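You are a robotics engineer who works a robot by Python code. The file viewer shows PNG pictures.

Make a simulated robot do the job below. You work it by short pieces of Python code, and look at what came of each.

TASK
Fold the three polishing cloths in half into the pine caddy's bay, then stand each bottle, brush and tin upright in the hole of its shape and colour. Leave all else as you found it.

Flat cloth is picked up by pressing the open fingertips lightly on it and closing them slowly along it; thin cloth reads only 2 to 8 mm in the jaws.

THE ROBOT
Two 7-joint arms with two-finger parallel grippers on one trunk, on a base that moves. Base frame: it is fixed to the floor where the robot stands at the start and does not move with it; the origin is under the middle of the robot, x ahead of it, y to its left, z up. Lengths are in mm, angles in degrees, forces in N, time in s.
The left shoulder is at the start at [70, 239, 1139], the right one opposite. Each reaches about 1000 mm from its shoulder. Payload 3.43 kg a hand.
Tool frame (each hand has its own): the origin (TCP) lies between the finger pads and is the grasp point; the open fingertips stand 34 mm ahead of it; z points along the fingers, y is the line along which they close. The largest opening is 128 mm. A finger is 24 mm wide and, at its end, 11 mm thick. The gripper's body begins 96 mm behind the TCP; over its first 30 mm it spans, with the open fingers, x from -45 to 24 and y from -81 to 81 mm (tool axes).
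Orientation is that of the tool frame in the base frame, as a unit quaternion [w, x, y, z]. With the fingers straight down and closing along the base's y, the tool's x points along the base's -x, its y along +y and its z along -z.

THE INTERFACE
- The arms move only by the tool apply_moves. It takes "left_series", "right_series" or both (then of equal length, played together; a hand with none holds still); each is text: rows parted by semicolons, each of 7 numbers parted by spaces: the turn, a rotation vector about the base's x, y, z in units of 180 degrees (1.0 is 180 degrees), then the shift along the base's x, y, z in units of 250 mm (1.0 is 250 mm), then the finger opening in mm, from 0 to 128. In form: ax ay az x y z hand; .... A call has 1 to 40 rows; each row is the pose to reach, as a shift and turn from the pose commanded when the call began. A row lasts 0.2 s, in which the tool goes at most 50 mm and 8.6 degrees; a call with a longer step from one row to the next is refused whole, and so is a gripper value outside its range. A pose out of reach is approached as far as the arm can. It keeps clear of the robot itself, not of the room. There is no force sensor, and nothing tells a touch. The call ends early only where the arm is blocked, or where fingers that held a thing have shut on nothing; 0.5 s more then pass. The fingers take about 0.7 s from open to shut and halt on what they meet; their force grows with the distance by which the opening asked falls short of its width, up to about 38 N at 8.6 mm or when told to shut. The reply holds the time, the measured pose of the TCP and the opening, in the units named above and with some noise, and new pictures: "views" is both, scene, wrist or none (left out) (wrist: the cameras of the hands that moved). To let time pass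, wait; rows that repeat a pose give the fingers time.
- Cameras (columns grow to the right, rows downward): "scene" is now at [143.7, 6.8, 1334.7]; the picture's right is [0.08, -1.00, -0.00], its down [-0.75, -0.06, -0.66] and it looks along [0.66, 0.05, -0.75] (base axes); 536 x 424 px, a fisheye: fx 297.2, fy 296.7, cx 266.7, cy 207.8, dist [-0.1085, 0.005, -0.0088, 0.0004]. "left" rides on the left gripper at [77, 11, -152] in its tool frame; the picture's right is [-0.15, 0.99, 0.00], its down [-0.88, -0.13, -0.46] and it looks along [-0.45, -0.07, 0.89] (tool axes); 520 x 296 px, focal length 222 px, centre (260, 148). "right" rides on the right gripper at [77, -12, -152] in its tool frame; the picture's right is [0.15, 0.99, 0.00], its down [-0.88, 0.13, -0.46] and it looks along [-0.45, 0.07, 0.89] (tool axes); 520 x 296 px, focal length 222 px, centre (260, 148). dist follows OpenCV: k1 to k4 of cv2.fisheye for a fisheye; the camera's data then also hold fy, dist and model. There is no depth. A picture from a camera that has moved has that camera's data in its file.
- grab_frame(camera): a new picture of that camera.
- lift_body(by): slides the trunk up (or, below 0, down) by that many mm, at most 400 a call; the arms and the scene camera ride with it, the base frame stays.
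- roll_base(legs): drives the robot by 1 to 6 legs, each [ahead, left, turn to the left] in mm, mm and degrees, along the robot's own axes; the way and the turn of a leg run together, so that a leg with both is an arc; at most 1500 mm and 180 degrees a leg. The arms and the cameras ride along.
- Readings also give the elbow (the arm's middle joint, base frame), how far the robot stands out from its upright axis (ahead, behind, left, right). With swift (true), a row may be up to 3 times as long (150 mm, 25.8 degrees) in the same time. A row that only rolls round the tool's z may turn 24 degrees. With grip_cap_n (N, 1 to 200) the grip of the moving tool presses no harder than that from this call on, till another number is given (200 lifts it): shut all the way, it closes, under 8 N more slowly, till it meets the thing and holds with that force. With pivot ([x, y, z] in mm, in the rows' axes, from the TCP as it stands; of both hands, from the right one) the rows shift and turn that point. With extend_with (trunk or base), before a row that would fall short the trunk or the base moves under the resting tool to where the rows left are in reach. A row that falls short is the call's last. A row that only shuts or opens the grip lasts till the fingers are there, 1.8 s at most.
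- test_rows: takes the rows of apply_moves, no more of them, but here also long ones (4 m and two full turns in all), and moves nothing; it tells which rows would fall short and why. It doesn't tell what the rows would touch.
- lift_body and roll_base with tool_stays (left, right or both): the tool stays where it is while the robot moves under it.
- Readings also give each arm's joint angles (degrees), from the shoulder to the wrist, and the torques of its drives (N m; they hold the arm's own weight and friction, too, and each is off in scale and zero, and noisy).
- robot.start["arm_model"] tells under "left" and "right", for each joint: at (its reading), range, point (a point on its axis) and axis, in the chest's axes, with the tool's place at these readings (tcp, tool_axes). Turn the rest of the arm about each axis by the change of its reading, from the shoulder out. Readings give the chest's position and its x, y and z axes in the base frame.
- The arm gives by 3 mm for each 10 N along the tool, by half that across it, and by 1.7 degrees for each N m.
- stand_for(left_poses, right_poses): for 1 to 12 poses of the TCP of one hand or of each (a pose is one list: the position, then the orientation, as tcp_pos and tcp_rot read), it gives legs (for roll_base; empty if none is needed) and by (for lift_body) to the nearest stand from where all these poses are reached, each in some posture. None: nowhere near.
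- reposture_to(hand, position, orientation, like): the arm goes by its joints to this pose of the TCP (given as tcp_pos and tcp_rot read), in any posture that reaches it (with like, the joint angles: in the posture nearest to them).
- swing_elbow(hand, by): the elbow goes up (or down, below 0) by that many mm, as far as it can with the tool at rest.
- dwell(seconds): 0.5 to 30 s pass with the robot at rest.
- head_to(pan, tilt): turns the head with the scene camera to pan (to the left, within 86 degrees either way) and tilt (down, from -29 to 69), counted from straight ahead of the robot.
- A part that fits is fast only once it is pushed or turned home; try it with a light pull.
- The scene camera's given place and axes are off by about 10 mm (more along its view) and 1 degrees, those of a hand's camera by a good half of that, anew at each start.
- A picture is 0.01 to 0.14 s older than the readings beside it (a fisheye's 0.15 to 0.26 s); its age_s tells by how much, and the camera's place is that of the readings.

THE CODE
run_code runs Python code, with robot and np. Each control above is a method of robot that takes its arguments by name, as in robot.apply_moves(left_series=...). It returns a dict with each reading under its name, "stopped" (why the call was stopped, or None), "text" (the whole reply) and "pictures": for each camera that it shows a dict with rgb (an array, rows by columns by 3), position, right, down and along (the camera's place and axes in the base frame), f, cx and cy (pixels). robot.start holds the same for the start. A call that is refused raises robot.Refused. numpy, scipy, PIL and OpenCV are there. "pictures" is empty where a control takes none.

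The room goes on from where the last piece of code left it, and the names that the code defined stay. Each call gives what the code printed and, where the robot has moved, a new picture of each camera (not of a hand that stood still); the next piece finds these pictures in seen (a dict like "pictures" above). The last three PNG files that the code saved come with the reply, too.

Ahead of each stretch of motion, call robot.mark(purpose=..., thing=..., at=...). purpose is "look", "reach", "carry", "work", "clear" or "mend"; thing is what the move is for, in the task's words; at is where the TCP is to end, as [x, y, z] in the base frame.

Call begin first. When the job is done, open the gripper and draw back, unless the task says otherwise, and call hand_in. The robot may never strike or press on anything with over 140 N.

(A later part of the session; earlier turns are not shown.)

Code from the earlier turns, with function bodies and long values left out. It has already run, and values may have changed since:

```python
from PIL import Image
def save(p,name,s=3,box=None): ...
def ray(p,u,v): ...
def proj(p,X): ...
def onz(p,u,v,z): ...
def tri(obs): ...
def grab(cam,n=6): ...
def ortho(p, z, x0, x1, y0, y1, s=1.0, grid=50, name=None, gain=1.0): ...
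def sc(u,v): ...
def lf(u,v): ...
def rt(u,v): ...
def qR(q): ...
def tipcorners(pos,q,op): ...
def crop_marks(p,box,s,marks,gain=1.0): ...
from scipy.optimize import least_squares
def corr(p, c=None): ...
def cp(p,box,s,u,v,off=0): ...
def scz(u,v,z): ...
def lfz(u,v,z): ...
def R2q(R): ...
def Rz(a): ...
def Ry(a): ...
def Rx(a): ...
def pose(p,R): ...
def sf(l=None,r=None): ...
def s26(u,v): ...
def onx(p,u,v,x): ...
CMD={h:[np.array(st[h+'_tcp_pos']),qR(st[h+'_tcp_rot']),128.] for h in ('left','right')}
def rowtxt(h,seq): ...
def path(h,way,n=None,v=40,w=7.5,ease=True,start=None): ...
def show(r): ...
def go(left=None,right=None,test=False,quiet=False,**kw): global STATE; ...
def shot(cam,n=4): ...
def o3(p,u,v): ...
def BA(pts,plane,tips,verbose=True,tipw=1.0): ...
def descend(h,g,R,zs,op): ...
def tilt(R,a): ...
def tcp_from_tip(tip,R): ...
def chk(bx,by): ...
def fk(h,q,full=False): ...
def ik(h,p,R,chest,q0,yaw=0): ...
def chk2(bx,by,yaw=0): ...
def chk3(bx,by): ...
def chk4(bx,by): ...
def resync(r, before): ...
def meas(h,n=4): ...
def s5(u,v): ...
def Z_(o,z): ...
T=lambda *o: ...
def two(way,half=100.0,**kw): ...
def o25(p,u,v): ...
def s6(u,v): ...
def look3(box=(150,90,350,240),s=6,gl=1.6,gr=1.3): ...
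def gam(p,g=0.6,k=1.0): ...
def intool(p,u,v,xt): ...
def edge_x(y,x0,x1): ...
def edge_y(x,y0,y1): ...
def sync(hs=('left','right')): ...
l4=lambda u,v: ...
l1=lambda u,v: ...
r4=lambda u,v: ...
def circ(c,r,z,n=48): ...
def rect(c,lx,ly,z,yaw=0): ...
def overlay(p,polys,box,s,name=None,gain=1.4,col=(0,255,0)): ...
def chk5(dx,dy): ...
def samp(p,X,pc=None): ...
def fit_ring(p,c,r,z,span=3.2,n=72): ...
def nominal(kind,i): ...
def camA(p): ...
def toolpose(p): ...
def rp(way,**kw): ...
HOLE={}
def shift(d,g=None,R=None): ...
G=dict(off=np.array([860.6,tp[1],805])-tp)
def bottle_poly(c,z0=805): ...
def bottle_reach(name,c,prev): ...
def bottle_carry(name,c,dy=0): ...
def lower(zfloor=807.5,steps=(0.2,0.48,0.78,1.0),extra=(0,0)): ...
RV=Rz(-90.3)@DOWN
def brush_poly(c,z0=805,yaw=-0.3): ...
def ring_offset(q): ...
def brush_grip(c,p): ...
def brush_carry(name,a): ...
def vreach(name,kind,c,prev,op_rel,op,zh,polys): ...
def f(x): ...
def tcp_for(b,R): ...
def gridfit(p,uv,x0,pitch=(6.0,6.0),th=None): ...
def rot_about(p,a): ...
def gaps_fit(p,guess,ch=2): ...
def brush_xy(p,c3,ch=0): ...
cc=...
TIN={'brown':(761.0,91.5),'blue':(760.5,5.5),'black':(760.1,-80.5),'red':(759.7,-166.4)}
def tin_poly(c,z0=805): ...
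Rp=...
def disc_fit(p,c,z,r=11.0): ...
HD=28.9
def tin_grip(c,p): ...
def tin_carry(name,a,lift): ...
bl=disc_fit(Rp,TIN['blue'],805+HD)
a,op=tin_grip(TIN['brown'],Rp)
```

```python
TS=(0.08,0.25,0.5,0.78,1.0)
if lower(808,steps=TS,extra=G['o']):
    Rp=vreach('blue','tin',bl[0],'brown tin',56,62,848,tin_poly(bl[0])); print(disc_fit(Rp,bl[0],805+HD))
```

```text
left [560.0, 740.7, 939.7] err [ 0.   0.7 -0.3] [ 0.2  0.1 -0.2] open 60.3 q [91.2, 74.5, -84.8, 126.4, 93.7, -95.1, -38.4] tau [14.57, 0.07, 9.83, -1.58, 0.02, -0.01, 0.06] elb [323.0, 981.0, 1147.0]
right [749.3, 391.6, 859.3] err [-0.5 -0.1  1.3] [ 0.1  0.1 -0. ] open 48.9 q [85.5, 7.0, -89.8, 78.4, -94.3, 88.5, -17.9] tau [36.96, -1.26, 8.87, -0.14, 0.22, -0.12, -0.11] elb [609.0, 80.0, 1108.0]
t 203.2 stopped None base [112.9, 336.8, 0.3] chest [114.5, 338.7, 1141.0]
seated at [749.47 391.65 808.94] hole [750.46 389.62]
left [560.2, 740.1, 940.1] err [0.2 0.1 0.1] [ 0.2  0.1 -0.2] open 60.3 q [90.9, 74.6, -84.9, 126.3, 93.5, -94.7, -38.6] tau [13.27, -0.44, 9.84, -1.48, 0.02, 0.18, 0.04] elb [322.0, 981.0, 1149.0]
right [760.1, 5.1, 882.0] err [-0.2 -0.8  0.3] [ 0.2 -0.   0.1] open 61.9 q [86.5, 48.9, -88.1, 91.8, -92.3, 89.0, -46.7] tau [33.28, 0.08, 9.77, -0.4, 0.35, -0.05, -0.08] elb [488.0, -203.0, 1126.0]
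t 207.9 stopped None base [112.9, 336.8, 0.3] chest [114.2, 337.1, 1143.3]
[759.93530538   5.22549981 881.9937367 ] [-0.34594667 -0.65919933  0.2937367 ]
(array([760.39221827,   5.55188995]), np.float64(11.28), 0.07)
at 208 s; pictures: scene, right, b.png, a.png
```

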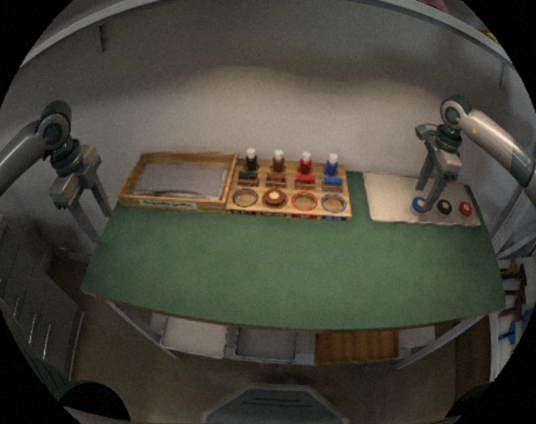

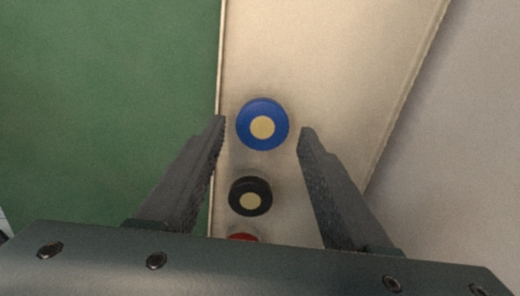

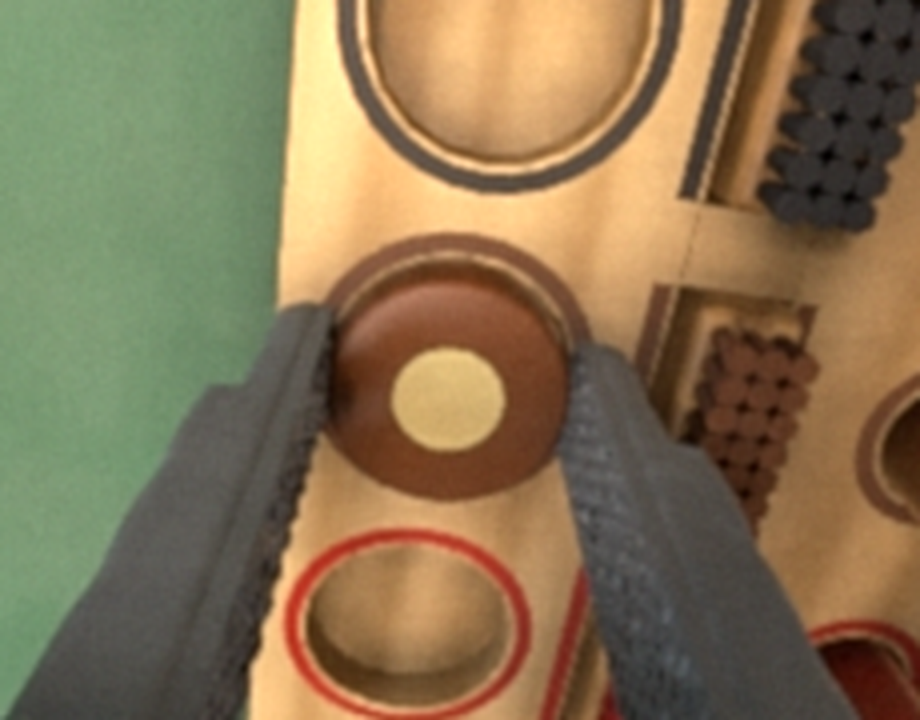

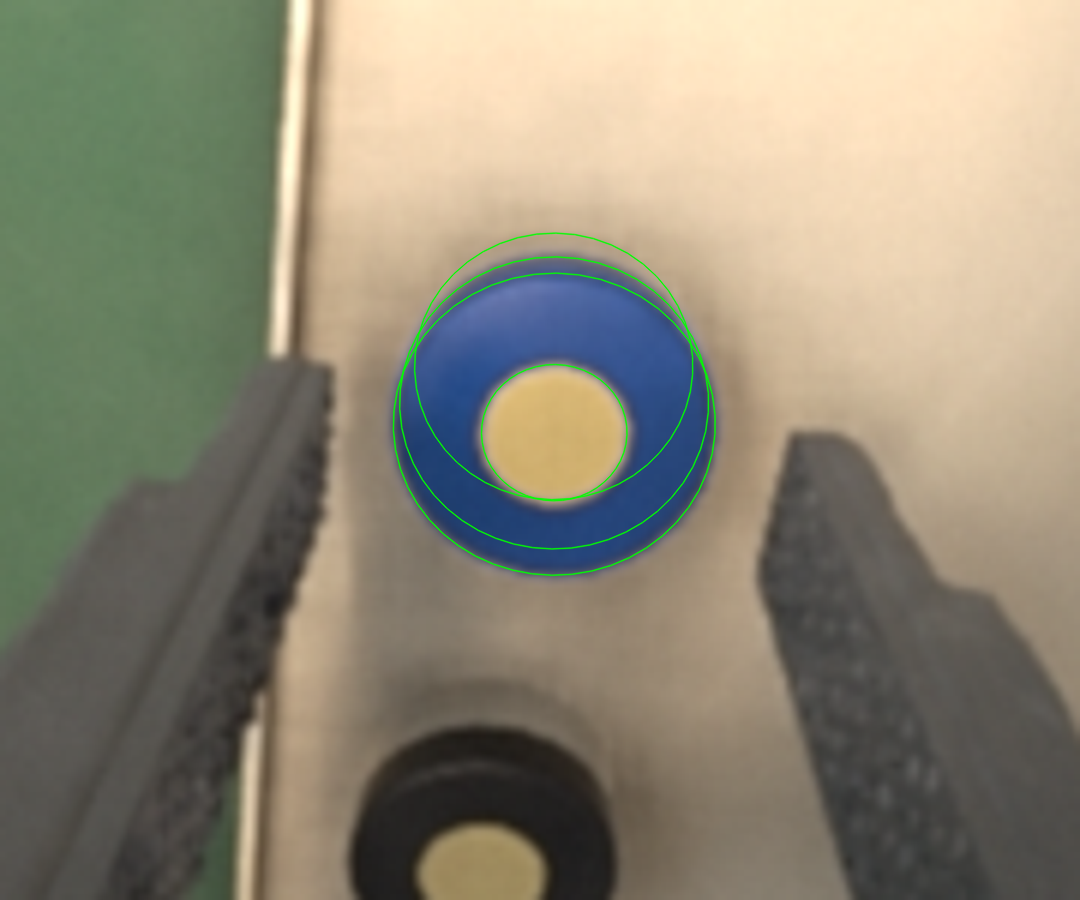

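```python
bk=disc_fit(Rp,TIN['black'],805+HD); print('black tin from here',bk)
a,op=tin_grip(bl[0],Rp)
if 44<op<53: Rq=tin_carry('blue',a,36)
else: Image.fromarray(a).save('a.png')
```

```text
black tin from here (array([759.76921991, -80.11007856]), np.float64(11.49), 0.12)
disc (array([760.39221827,   5.55188995]), np.float64(11.28), 0.07)
opening 48.9 [760.7, 6.5, 855.1]
disc in hand (array([760.60347841,   5.86493928]), np.float64(11.29), 0.06) [760.59   6.52 855.25]
left [560.0, 740.3, 939.8] err [ 0.   0.3 -0.2] [ 0.2  0.1 -0.2] open 60.3 q [91.8, 74.5, -85.3, 126.3, 93.9, -95.0, -38.5] tau [14.1, -0.53, 10.34, -2.19, 0.07, 0.12, -0.06] elb [322.0, 981.0, 1147.0]
right [749.1, 249.7, 879.8] err [-0.1  0.5 -0.5] [0.  0.3 0.1] open 48.9 q [87.2, 24.5, -89.1, 91.3, -92.4, 89.8, -22.8] tau [37.26, -0.85, 10.35, -0.07, 0.27, -0.1, -0.08] elb [585.0, -49.0, 1121.0]
t 213.8 stopped None base [112.9, 336.8, 0.3] chest [114.5, 337.8, 1139.7]
  ring tin red [-0.42  0.53] 29.24 60 0.06
bottom [749.17 249.08 829.53] disc (array([749.17943517, 249.056894  ]), np.float64(11.27), 0.06) hole [749.64 247.95] local offset [-0.42  0.53]
at 214 s; pictures: scene, right, a.png
```

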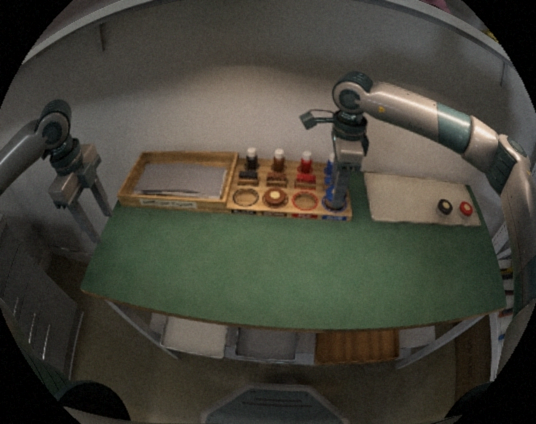

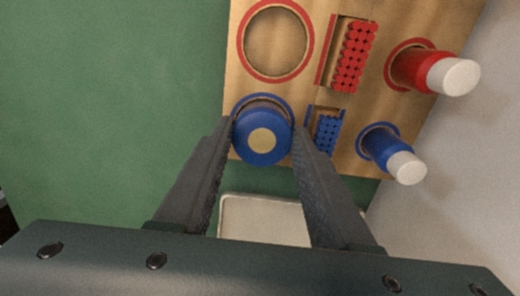

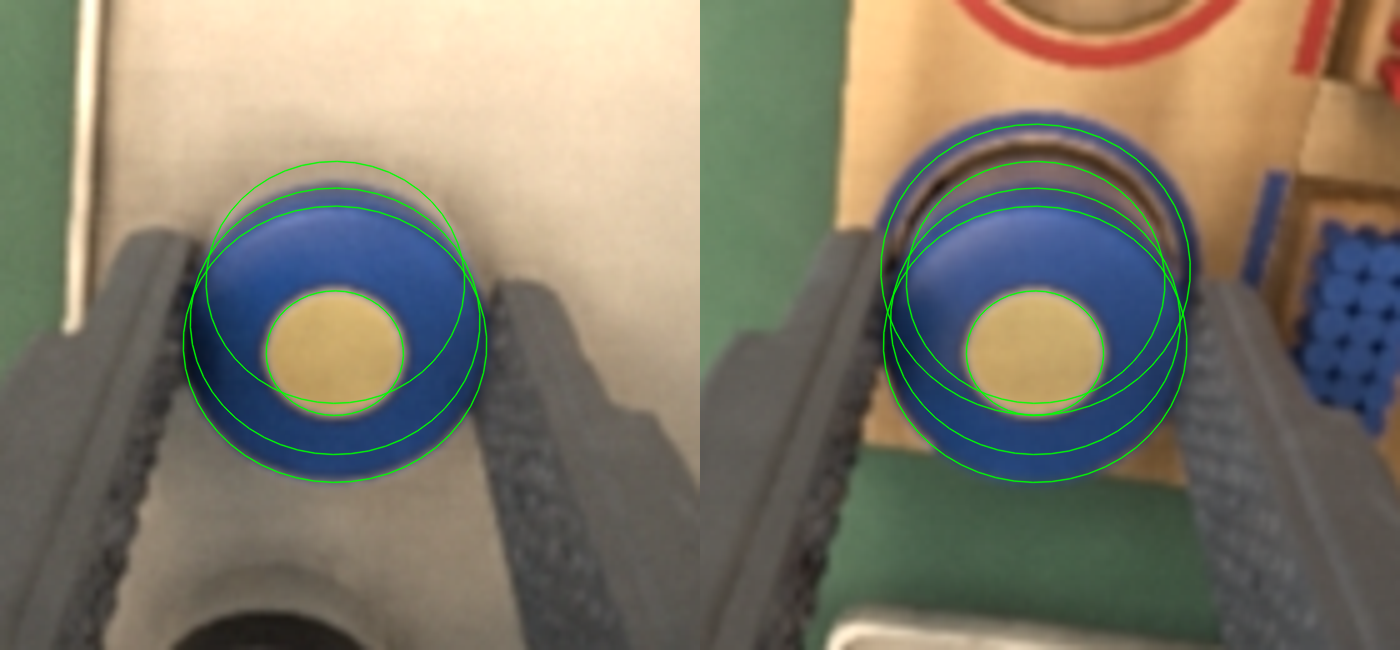

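```python
if lower(808,steps=TS,extra=[-0.42,1.1]):
    Rp=vreach('black','tin',bk[0]-[0,0.3],'blue tin',56,62,848,tin_poly(bk[0])); print(disc_fit(Rp,bk[0],805+HD))
```

```text
left [560.0, 740.9, 939.6] err [ 0.   0.9 -0.4] [ 0.2  0.1 -0.2] open 60.3 q [91.8, 74.6, -85.3, 126.3, 93.9, -95.0, -38.5] tau [14.34, -0.35, 10.07, -2.12, 0.01, 0.12, 0.11] elb [322.0, 981.0, 1147.0]
right [749.1, 249.9, 859.0] err [-0.2  0.7  0.3] [0.1 0.1 0.1] open 48.9 q [85.6, 24.6, -89.8, 91.2, -94.1, 88.2, -22.9] tau [35.66, -0.01, 9.23, 0.01, 0.39, 0.26, -0.03] elb [584.0, -49.0, 1109.0]
t 215.8 stopped None base [113.0, 336.8, 0.3] chest [114.5, 338.2, 1139.7]
seated at [749.   249.2  808.95] hole [749.64 247.95]
left [560.1, 739.8, 939.9] err [ 0.1 -0.2 -0.1] [ 0.2  0.1 -0.2] open 60.3 q [91.9, 74.5, -85.3, 126.2, 94.1, -95.1, -38.6] tau [14.58, -0.65, 10.28, -1.18, 0.1, 0.08, 0.21] elb [322.9, 981.0, 1146.0]
right [759.2, -80.8, 881.1] err [-0.6 -0.9 -0.6] [0.2 0.2 0.1] open 61.9 q [86.8, 55.1, -87.9, 87.2, -91.6, 89.3, -57.5] tau [31.36, -0.43, 9.85, -0.08, 0.33, 0.02, -0.06] elb [454.0, -234.0, 1125.0]
t 220.5 stopped None base [112.9, 336.8, 0.3] chest [114.1, 336.7, 1138.3]
[759.03906678 -80.62499417 881.13548711] [-0.73015314 -0.71491561 -0.56451289]
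(array([759.88536129, -80.42225325]), np.float64(11.36), 0.07)
at 221 s; pictures: scene, right, b.png, a.png
```

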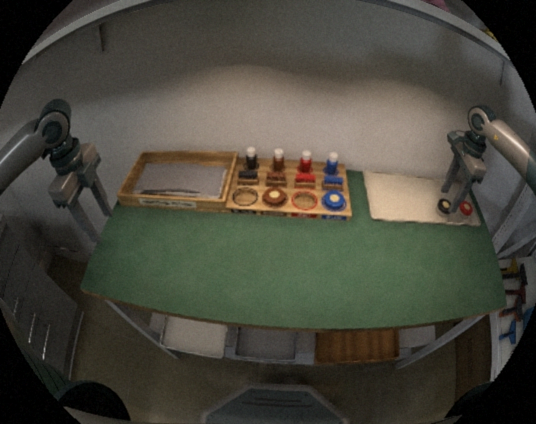

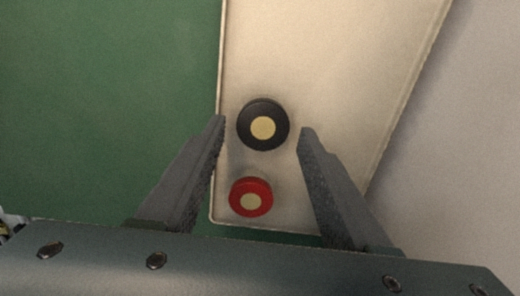

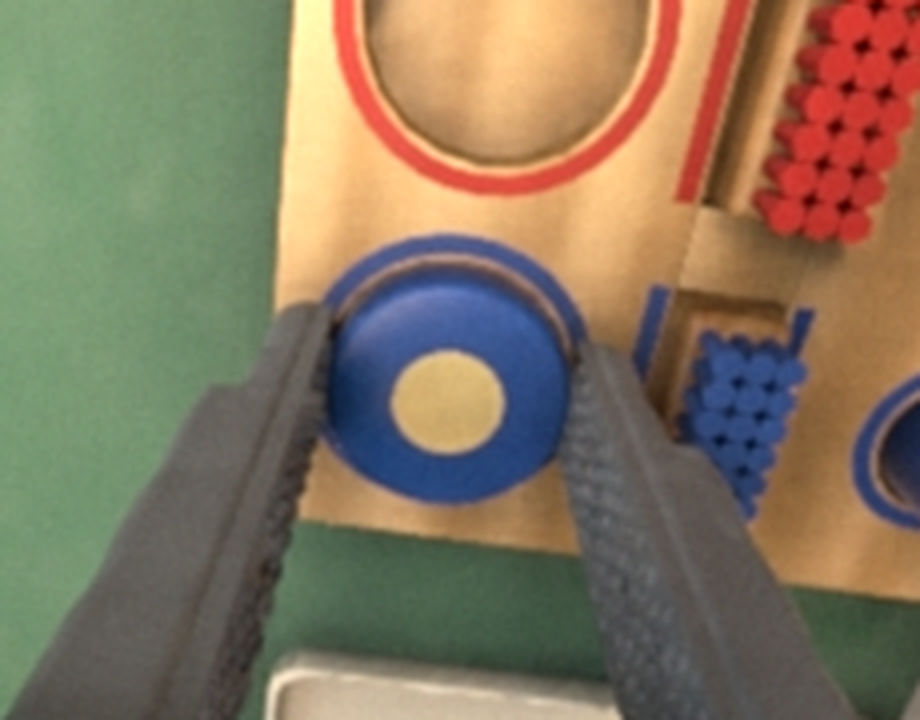

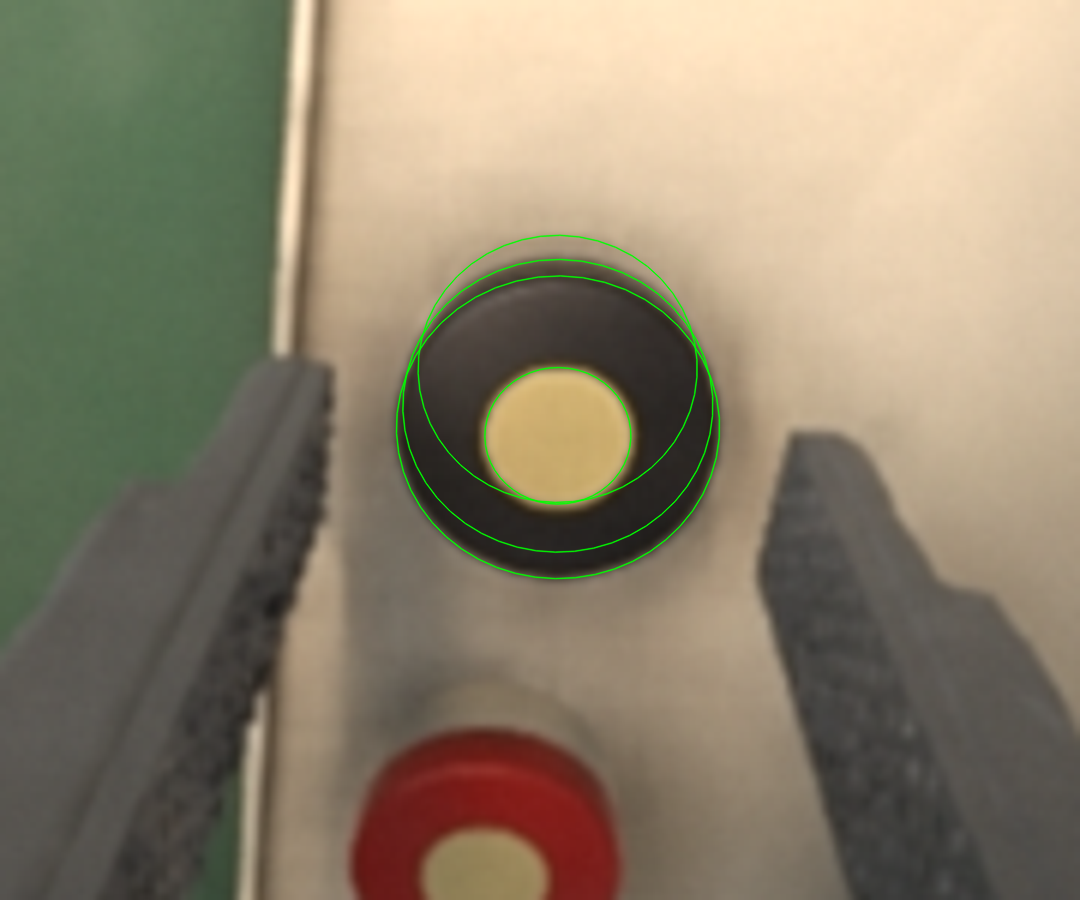

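```python
rd=disc_fit(Rp,TIN['red'],805+HD); print('red tin from here',rd)
a,op=tin_grip(bk[0],Rp)
if 44<op<53: Rq=tin_carry('black',a,47)
else: Image.fromarray(a).save('a.png')
```

```text
red tin from here (array([ 759.26929001, -166.05976907]), np.float64(11.44), 0.08)
disc (array([759.88536129, -80.42225325]), np.float64(11.36), 0.07)
opening 48.7 [760.1, -79.2, 855.9]
disc in hand (array([759.91514725, -80.58499602]), np.float64(11.32), 0.06) [759.89 -79.18 856.02]
left [560.1, 740.7, 939.6] err [ 0.1  0.7 -0.4] [ 0.2  0.1 -0.2] open 60.3 q [92.1, 74.4, -85.1, 126.3, 94.2, -95.3, -38.3] tau [13.4, -0.56, 9.25, -1.6, 0.12, 0.12, 0.15] elb [323.0, 981.0, 1146.0]
right [750.5, 462.6, 880.8] err [ 0.1  0.1 -0.2] [0.1 0.2 0.1] open 48.7 q [87.8, -2.6, -89.2, 68.2, -92.3, 89.7, -18.8] tau [39.8, -0.65, 9.62, -0.01, 0.39, 0.04, -0.1] elb [607.0, 152.0, 1121.0]
t 228.2 stopped None base [112.9, 336.8, 0.3] chest [114.6, 339.1, 1137.0]
  ring tin red [-0.87  1.54] 29.15 49 0.19
bottom [750.38 461.2  829.74] disc (array([750.35591776, 461.22906748]), np.float64(11.33), 0.06) hole [750.87 460.5 ] local offset [-0.87  1.54]
at 228 s; pictures: scene, right, a.png
```

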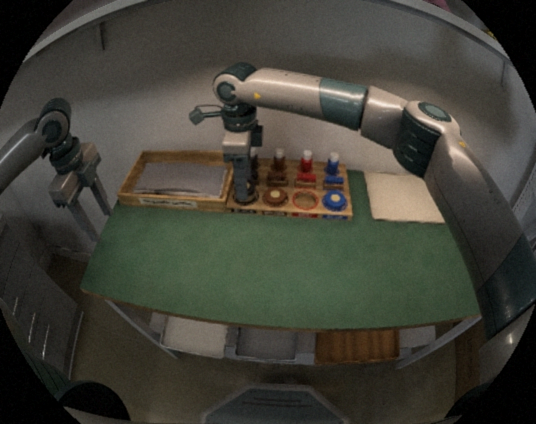

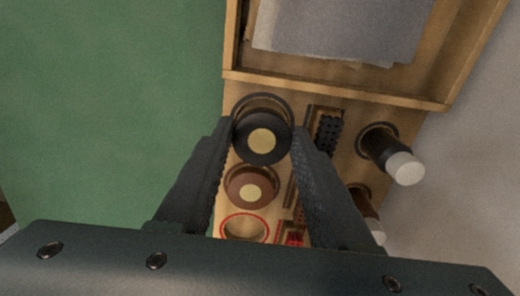

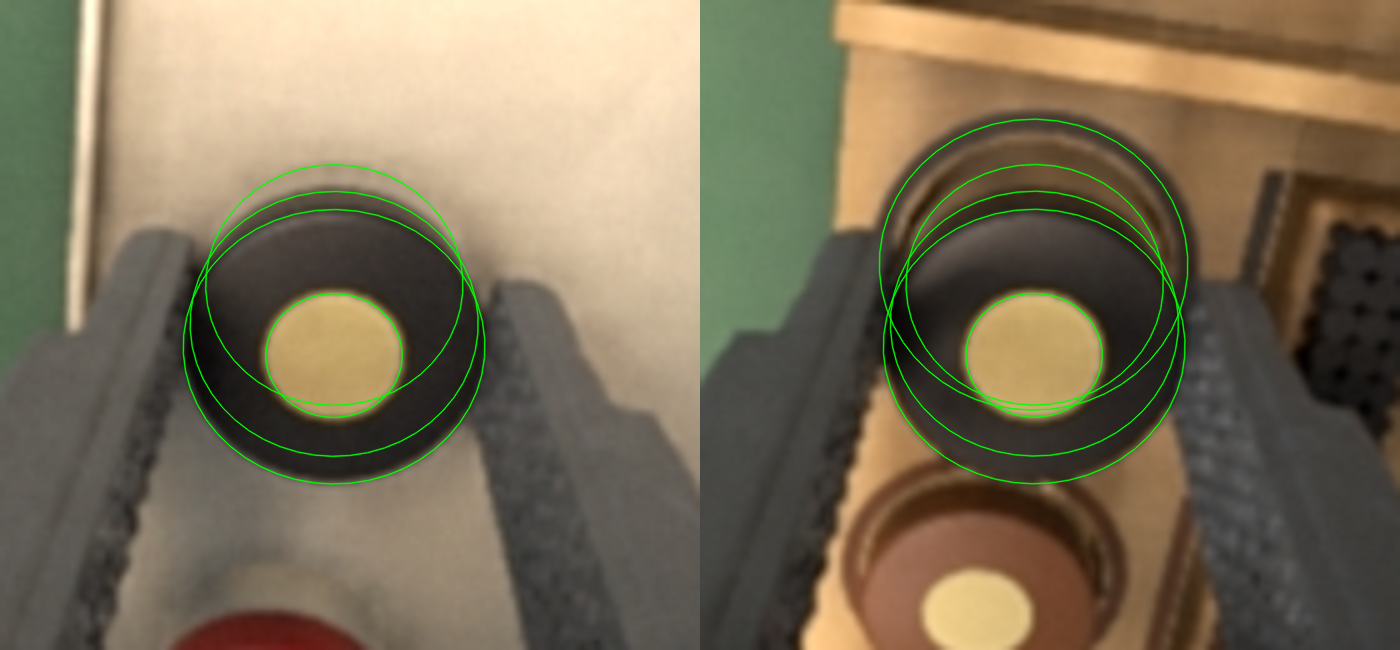

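```python
if lower(808,steps=TS,extra=[-0.7,1.25]):
    Rp=vreach('red','tin',rd[0]-[0,0.4],'black tin',56,62,848,tin_poly(rd[0])); print(disc_fit(Rp,rd[0],805+HD))
```

```text
left [559.9, 740.7, 939.7] err [-0.1  0.7 -0.3] [ 0.2  0.1 -0.2] open 60.3 q [92.1, 74.4, -85.1, 126.3, 94.2, -95.3, -38.3] tau [13.73, -0.8, 9.83, -1.96, 0.16, 0.16, 0.07] elb [323.0, 981.0, 1146.0]
right [750.5, 462.9, 859.8] err [ 0.2 -0.1  0.5] [0.2 0.2 0.1] open 48.7 q [86.2, -2.8, -90.2, 67.8, -93.4, 88.3, -18.9] tau [37.19, -1.48, 8.69, -0.27, 0.37, -0.01, -0.12] elb [606.0, 153.0, 1109.0]
t 229.7 stopped None base [112.9, 336.8, 0.3] chest [114.4, 339.0, 1137.1]
seated at [750.53 461.86 808.94] hole [750.87 460.5 ]
left [560.0, 739.6, 940.0] err [ 0.  -0.4  0. ] [ 0.2  0.1 -0.2] open 60.3 q [91.7, 74.6, -85.4, 126.2, 93.8, -94.9, -38.6] tau [14.26, -1.09, 10.13, -1.29, 0.13, 0.1, 0.09] elb [322.0, 981.0, 1148.0]
right [758.5, -167.0, 881.7] err [-0.8 -1.  -0. ] [-0.2  0.  -0.3] open 61.9 q [86.6, 59.5, -87.9, 79.7, -91.7, 88.8, -68.9] tau [30.28, -0.19, 9.74, -0.39, 0.3, -0.02, -0.06] elb [428.0, -254.0, 1128.0]
t 235.8 stopped None base [112.9, 336.8, 0.3] chest [114.0, 336.5, 1140.5]
[ 758.28757004 -166.77793195  881.86480135] [-0.98171997 -0.81816288  0.16480135]
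(array([ 759.31763935, -166.38129145]), np.float64(11.34), 0.05)
at 236 s; pictures: scene, right, b.png, a.png
```

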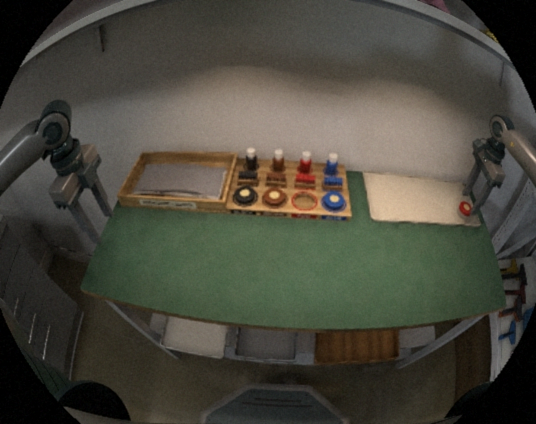

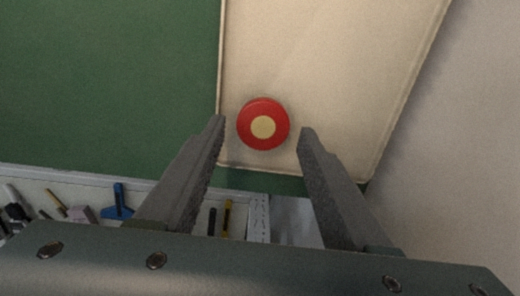

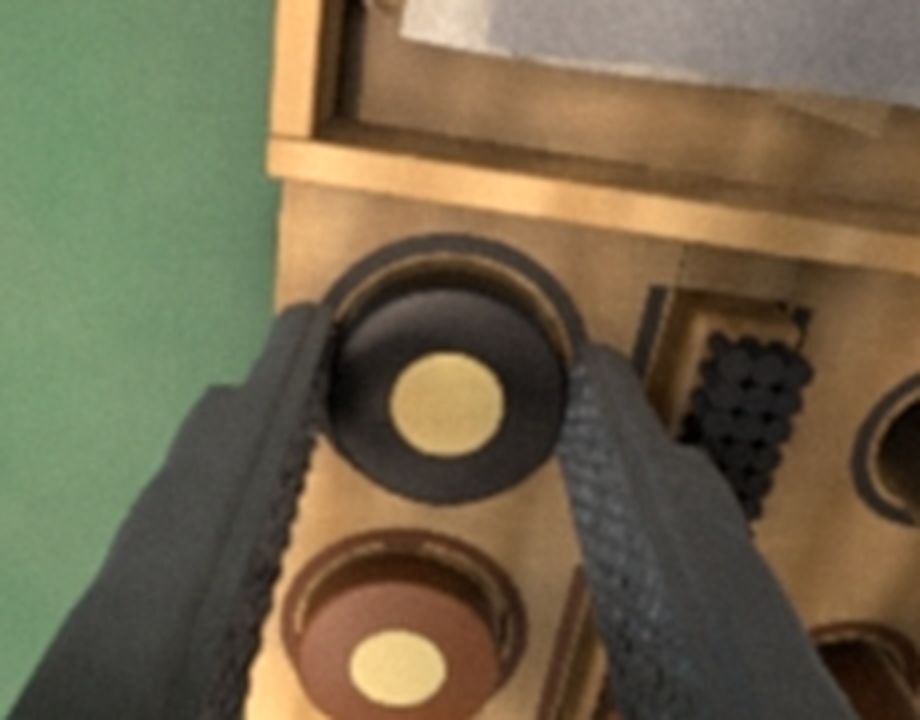

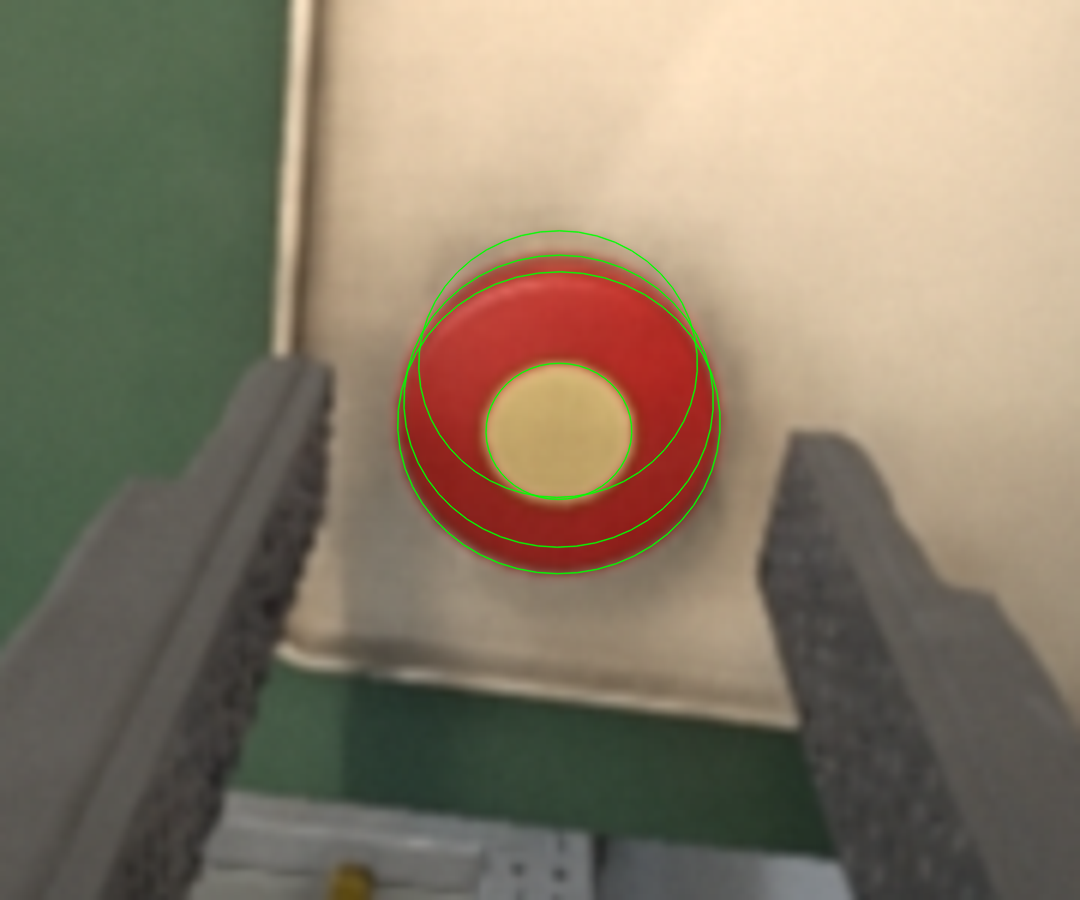

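```python
a,op=tin_grip(rd[0],Rp)
if 44<op<53: Rq=tin_carry('red',a,47)
else: Image.fromarray(a).save('a.png')
```

```text
disc (array([ 759.31763935, -166.38129145]), np.float64(11.34), 0.05)
opening 48.9 [759.9, -165.4, 854.5]
disc in hand (array([ 759.85685341, -166.29603327]), np.float64(11.28), 0.05) [ 759.86 -165.28  854.48]
left [559.8, 740.3, 939.9] err [-0.2  0.3 -0.1] [ 0.2  0.1 -0.2] open 60.3 q [92.2, 74.5, -85.1, 126.3, 94.3, -95.4, -38.4] tau [14.13, 0.11, 10.21, -2.1, 0.17, 0.17, -0.04] elb [323.0, 981.0, 1145.0]
right [749.2, 321.9, 878.9] err [-0.4  1.5 -0.6] [ 0.   0.2 -0.3] open 48.9 q [87.6, 15.8, -89.2, 86.0, -92.3, 89.9, -19.0] tau [38.42, -0.51, 10.24, -0.19, 0.28, -0.02, -0.05] elb [602.0, 14.0, 1119.0]
t 242.5 stopped None base [112.9, 336.8, 0.3] chest [114.5, 338.3, 1136.4]
bottom [749.04 320.96 829.38] disc (array([749.07874928, 320.94026079]), np.float64(11.25), 0.06) hole [750.03 318.77] local offset [0. 0.]
at 242 s; pictures: scene, right, a.png
```

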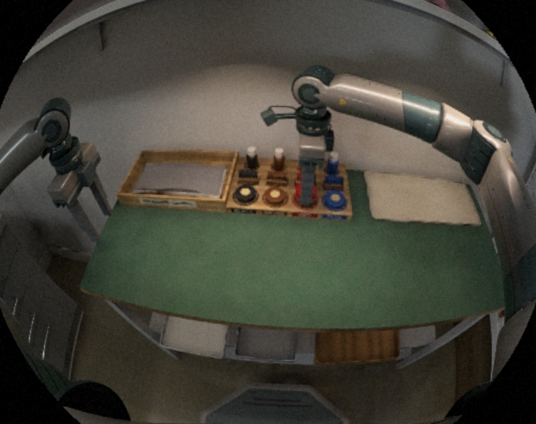

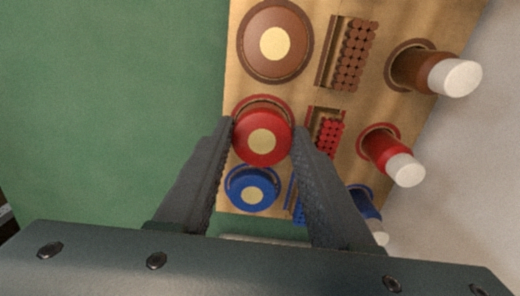

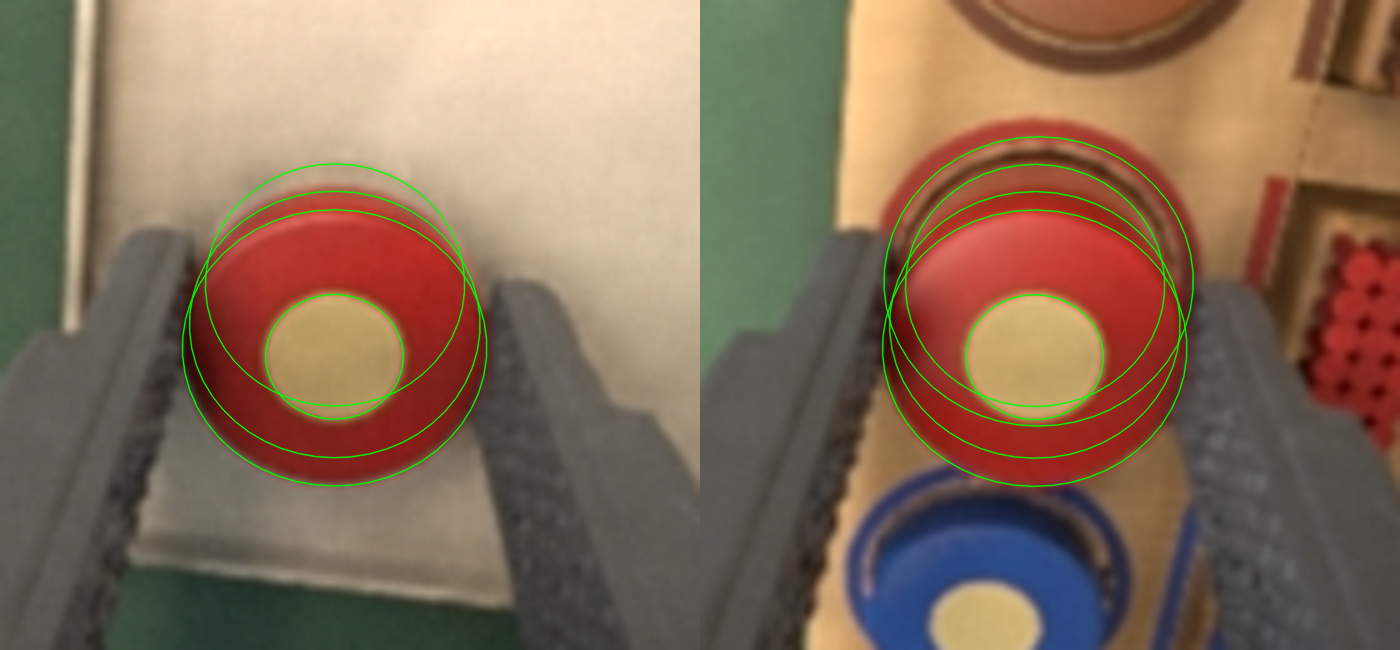

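```python
r=go(right=[shift([0.1,-0.4,-3.5])],quiet=True)
q=shot('right',1); G['c']=toolpose(q)[0]+G['off']; e=toolpose(q)[0]-CMD['right'][0]; print(G['c'].round(2),e.round(2))
ex=np.array([-0.5,1.1])+0.5*(e[:2]-[0,0.3])
ok=lower(808,steps=(0.12,0.38,0.72,1.0),extra=ex); print(ok)
```

```text
[749.43 319.8  826.17] [-0.34  0.84 -0.33]
left [559.9, 740.6, 939.8] err [-0.1  0.6 -0.2] [ 0.2  0.1 -0.2] open 60.3 q [92.1, 74.5, -85.1, 126.3, 94.3, -95.4, -38.4] tau [14.53, -0.46, 10.9, -2.23, 0.19, 0.1, 0.11] elb [323.0, 981.0, 1145.0]
right [749.1, 320.0, 858.5] err [-0.6 -0.3  0.7] [ 0.2  0.1 -0.3] open 48.9 q [86.0, 16.1, -89.9, 86.2, -93.8, 88.4, -19.1] tau [37.21, -0.41, 9.44, 0.12, 0.28, -0.01, -0.07] elb [601.0, 12.0, 1107.0]
t 244.6 stopped None base [112.9, 336.8, 0.3] chest [114.6, 338.3, 1136.4]
seated at [749.04 319.03 809.15] hole [750.03 318.77]
True
at 245 s; pictures: scene, right, b.png
```

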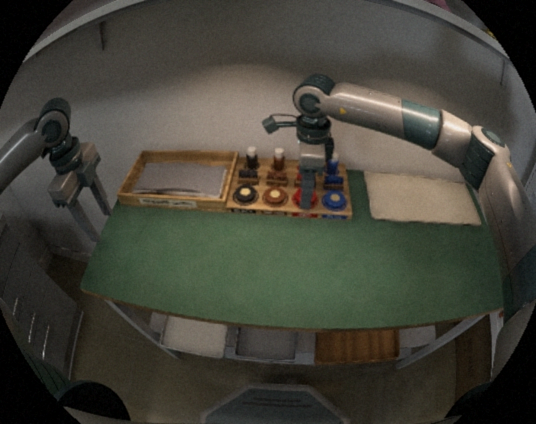

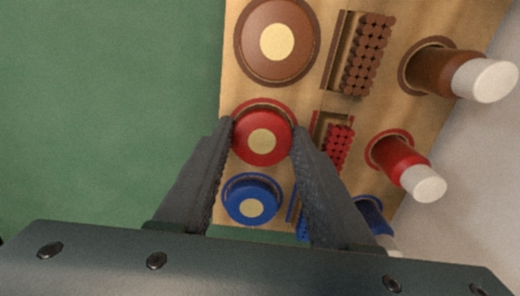

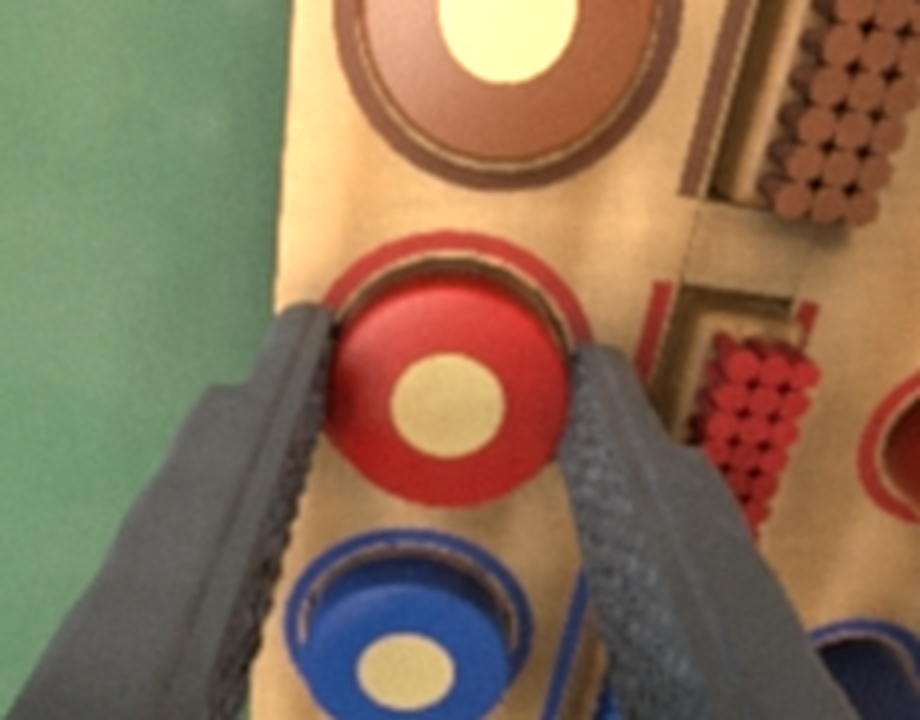

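```python
robot.mark(purpose='clear',thing='red tin',at=[610,350,945])
tip=CMD['right'][0]+34*RV[:,2]
r=go(right=[shift([0,0,0],56)]+rp([(tip+[0,0,16],RV,56),(tip+[-8,2,44],RV,58),([680,338,898],RV,80),([610,350,911],RV,100)],v=28))
LF=shot('left',8);RF=shot('right',10);SF=shot('scene',16)
save(np.clip(LF['rgb']*2.4,0,255),'a.png',6,(340,0,520,230));save(np.clip(RF['rgb']*1.3,0,255),'b.png',3);save(np.clip(SF['rgb']*1.6,0,255),'c.png',6,(105,125,370,235))
```

```text
left [560.0, 740.5, 939.7] err [ 0.   0.5 -0.3] [ 0.2  0.1 -0.2] open 60.3 q [92.1, 74.4, -85.1, 126.3, 94.3, -95.4, -38.4] tau [14.48, -1.16, 10.03, -2.5, 0.15, 0.02, 0.13] elb [323.0, 981.0, 1145.0]
right [609.7, 349.9, 944.9] err [-0.3 -0.1 -0.1] [-0.2  0.   0.2] open 99.8 q [92.2, 16.2, -85.3, 110.6, -86.3, 94.2, 5.0] tau [33.36, -0.46, 9.93, -0.56, 0.37, -0.02, -0.05] elb [602.0, 11.0, 1156.0]
t 247.5 stopped None base [112.9, 336.8, 0.3] chest [114.3, 338.4, 1136.4]
at 248 s; pictures: scene, right, a.png, b.png, c.png
```

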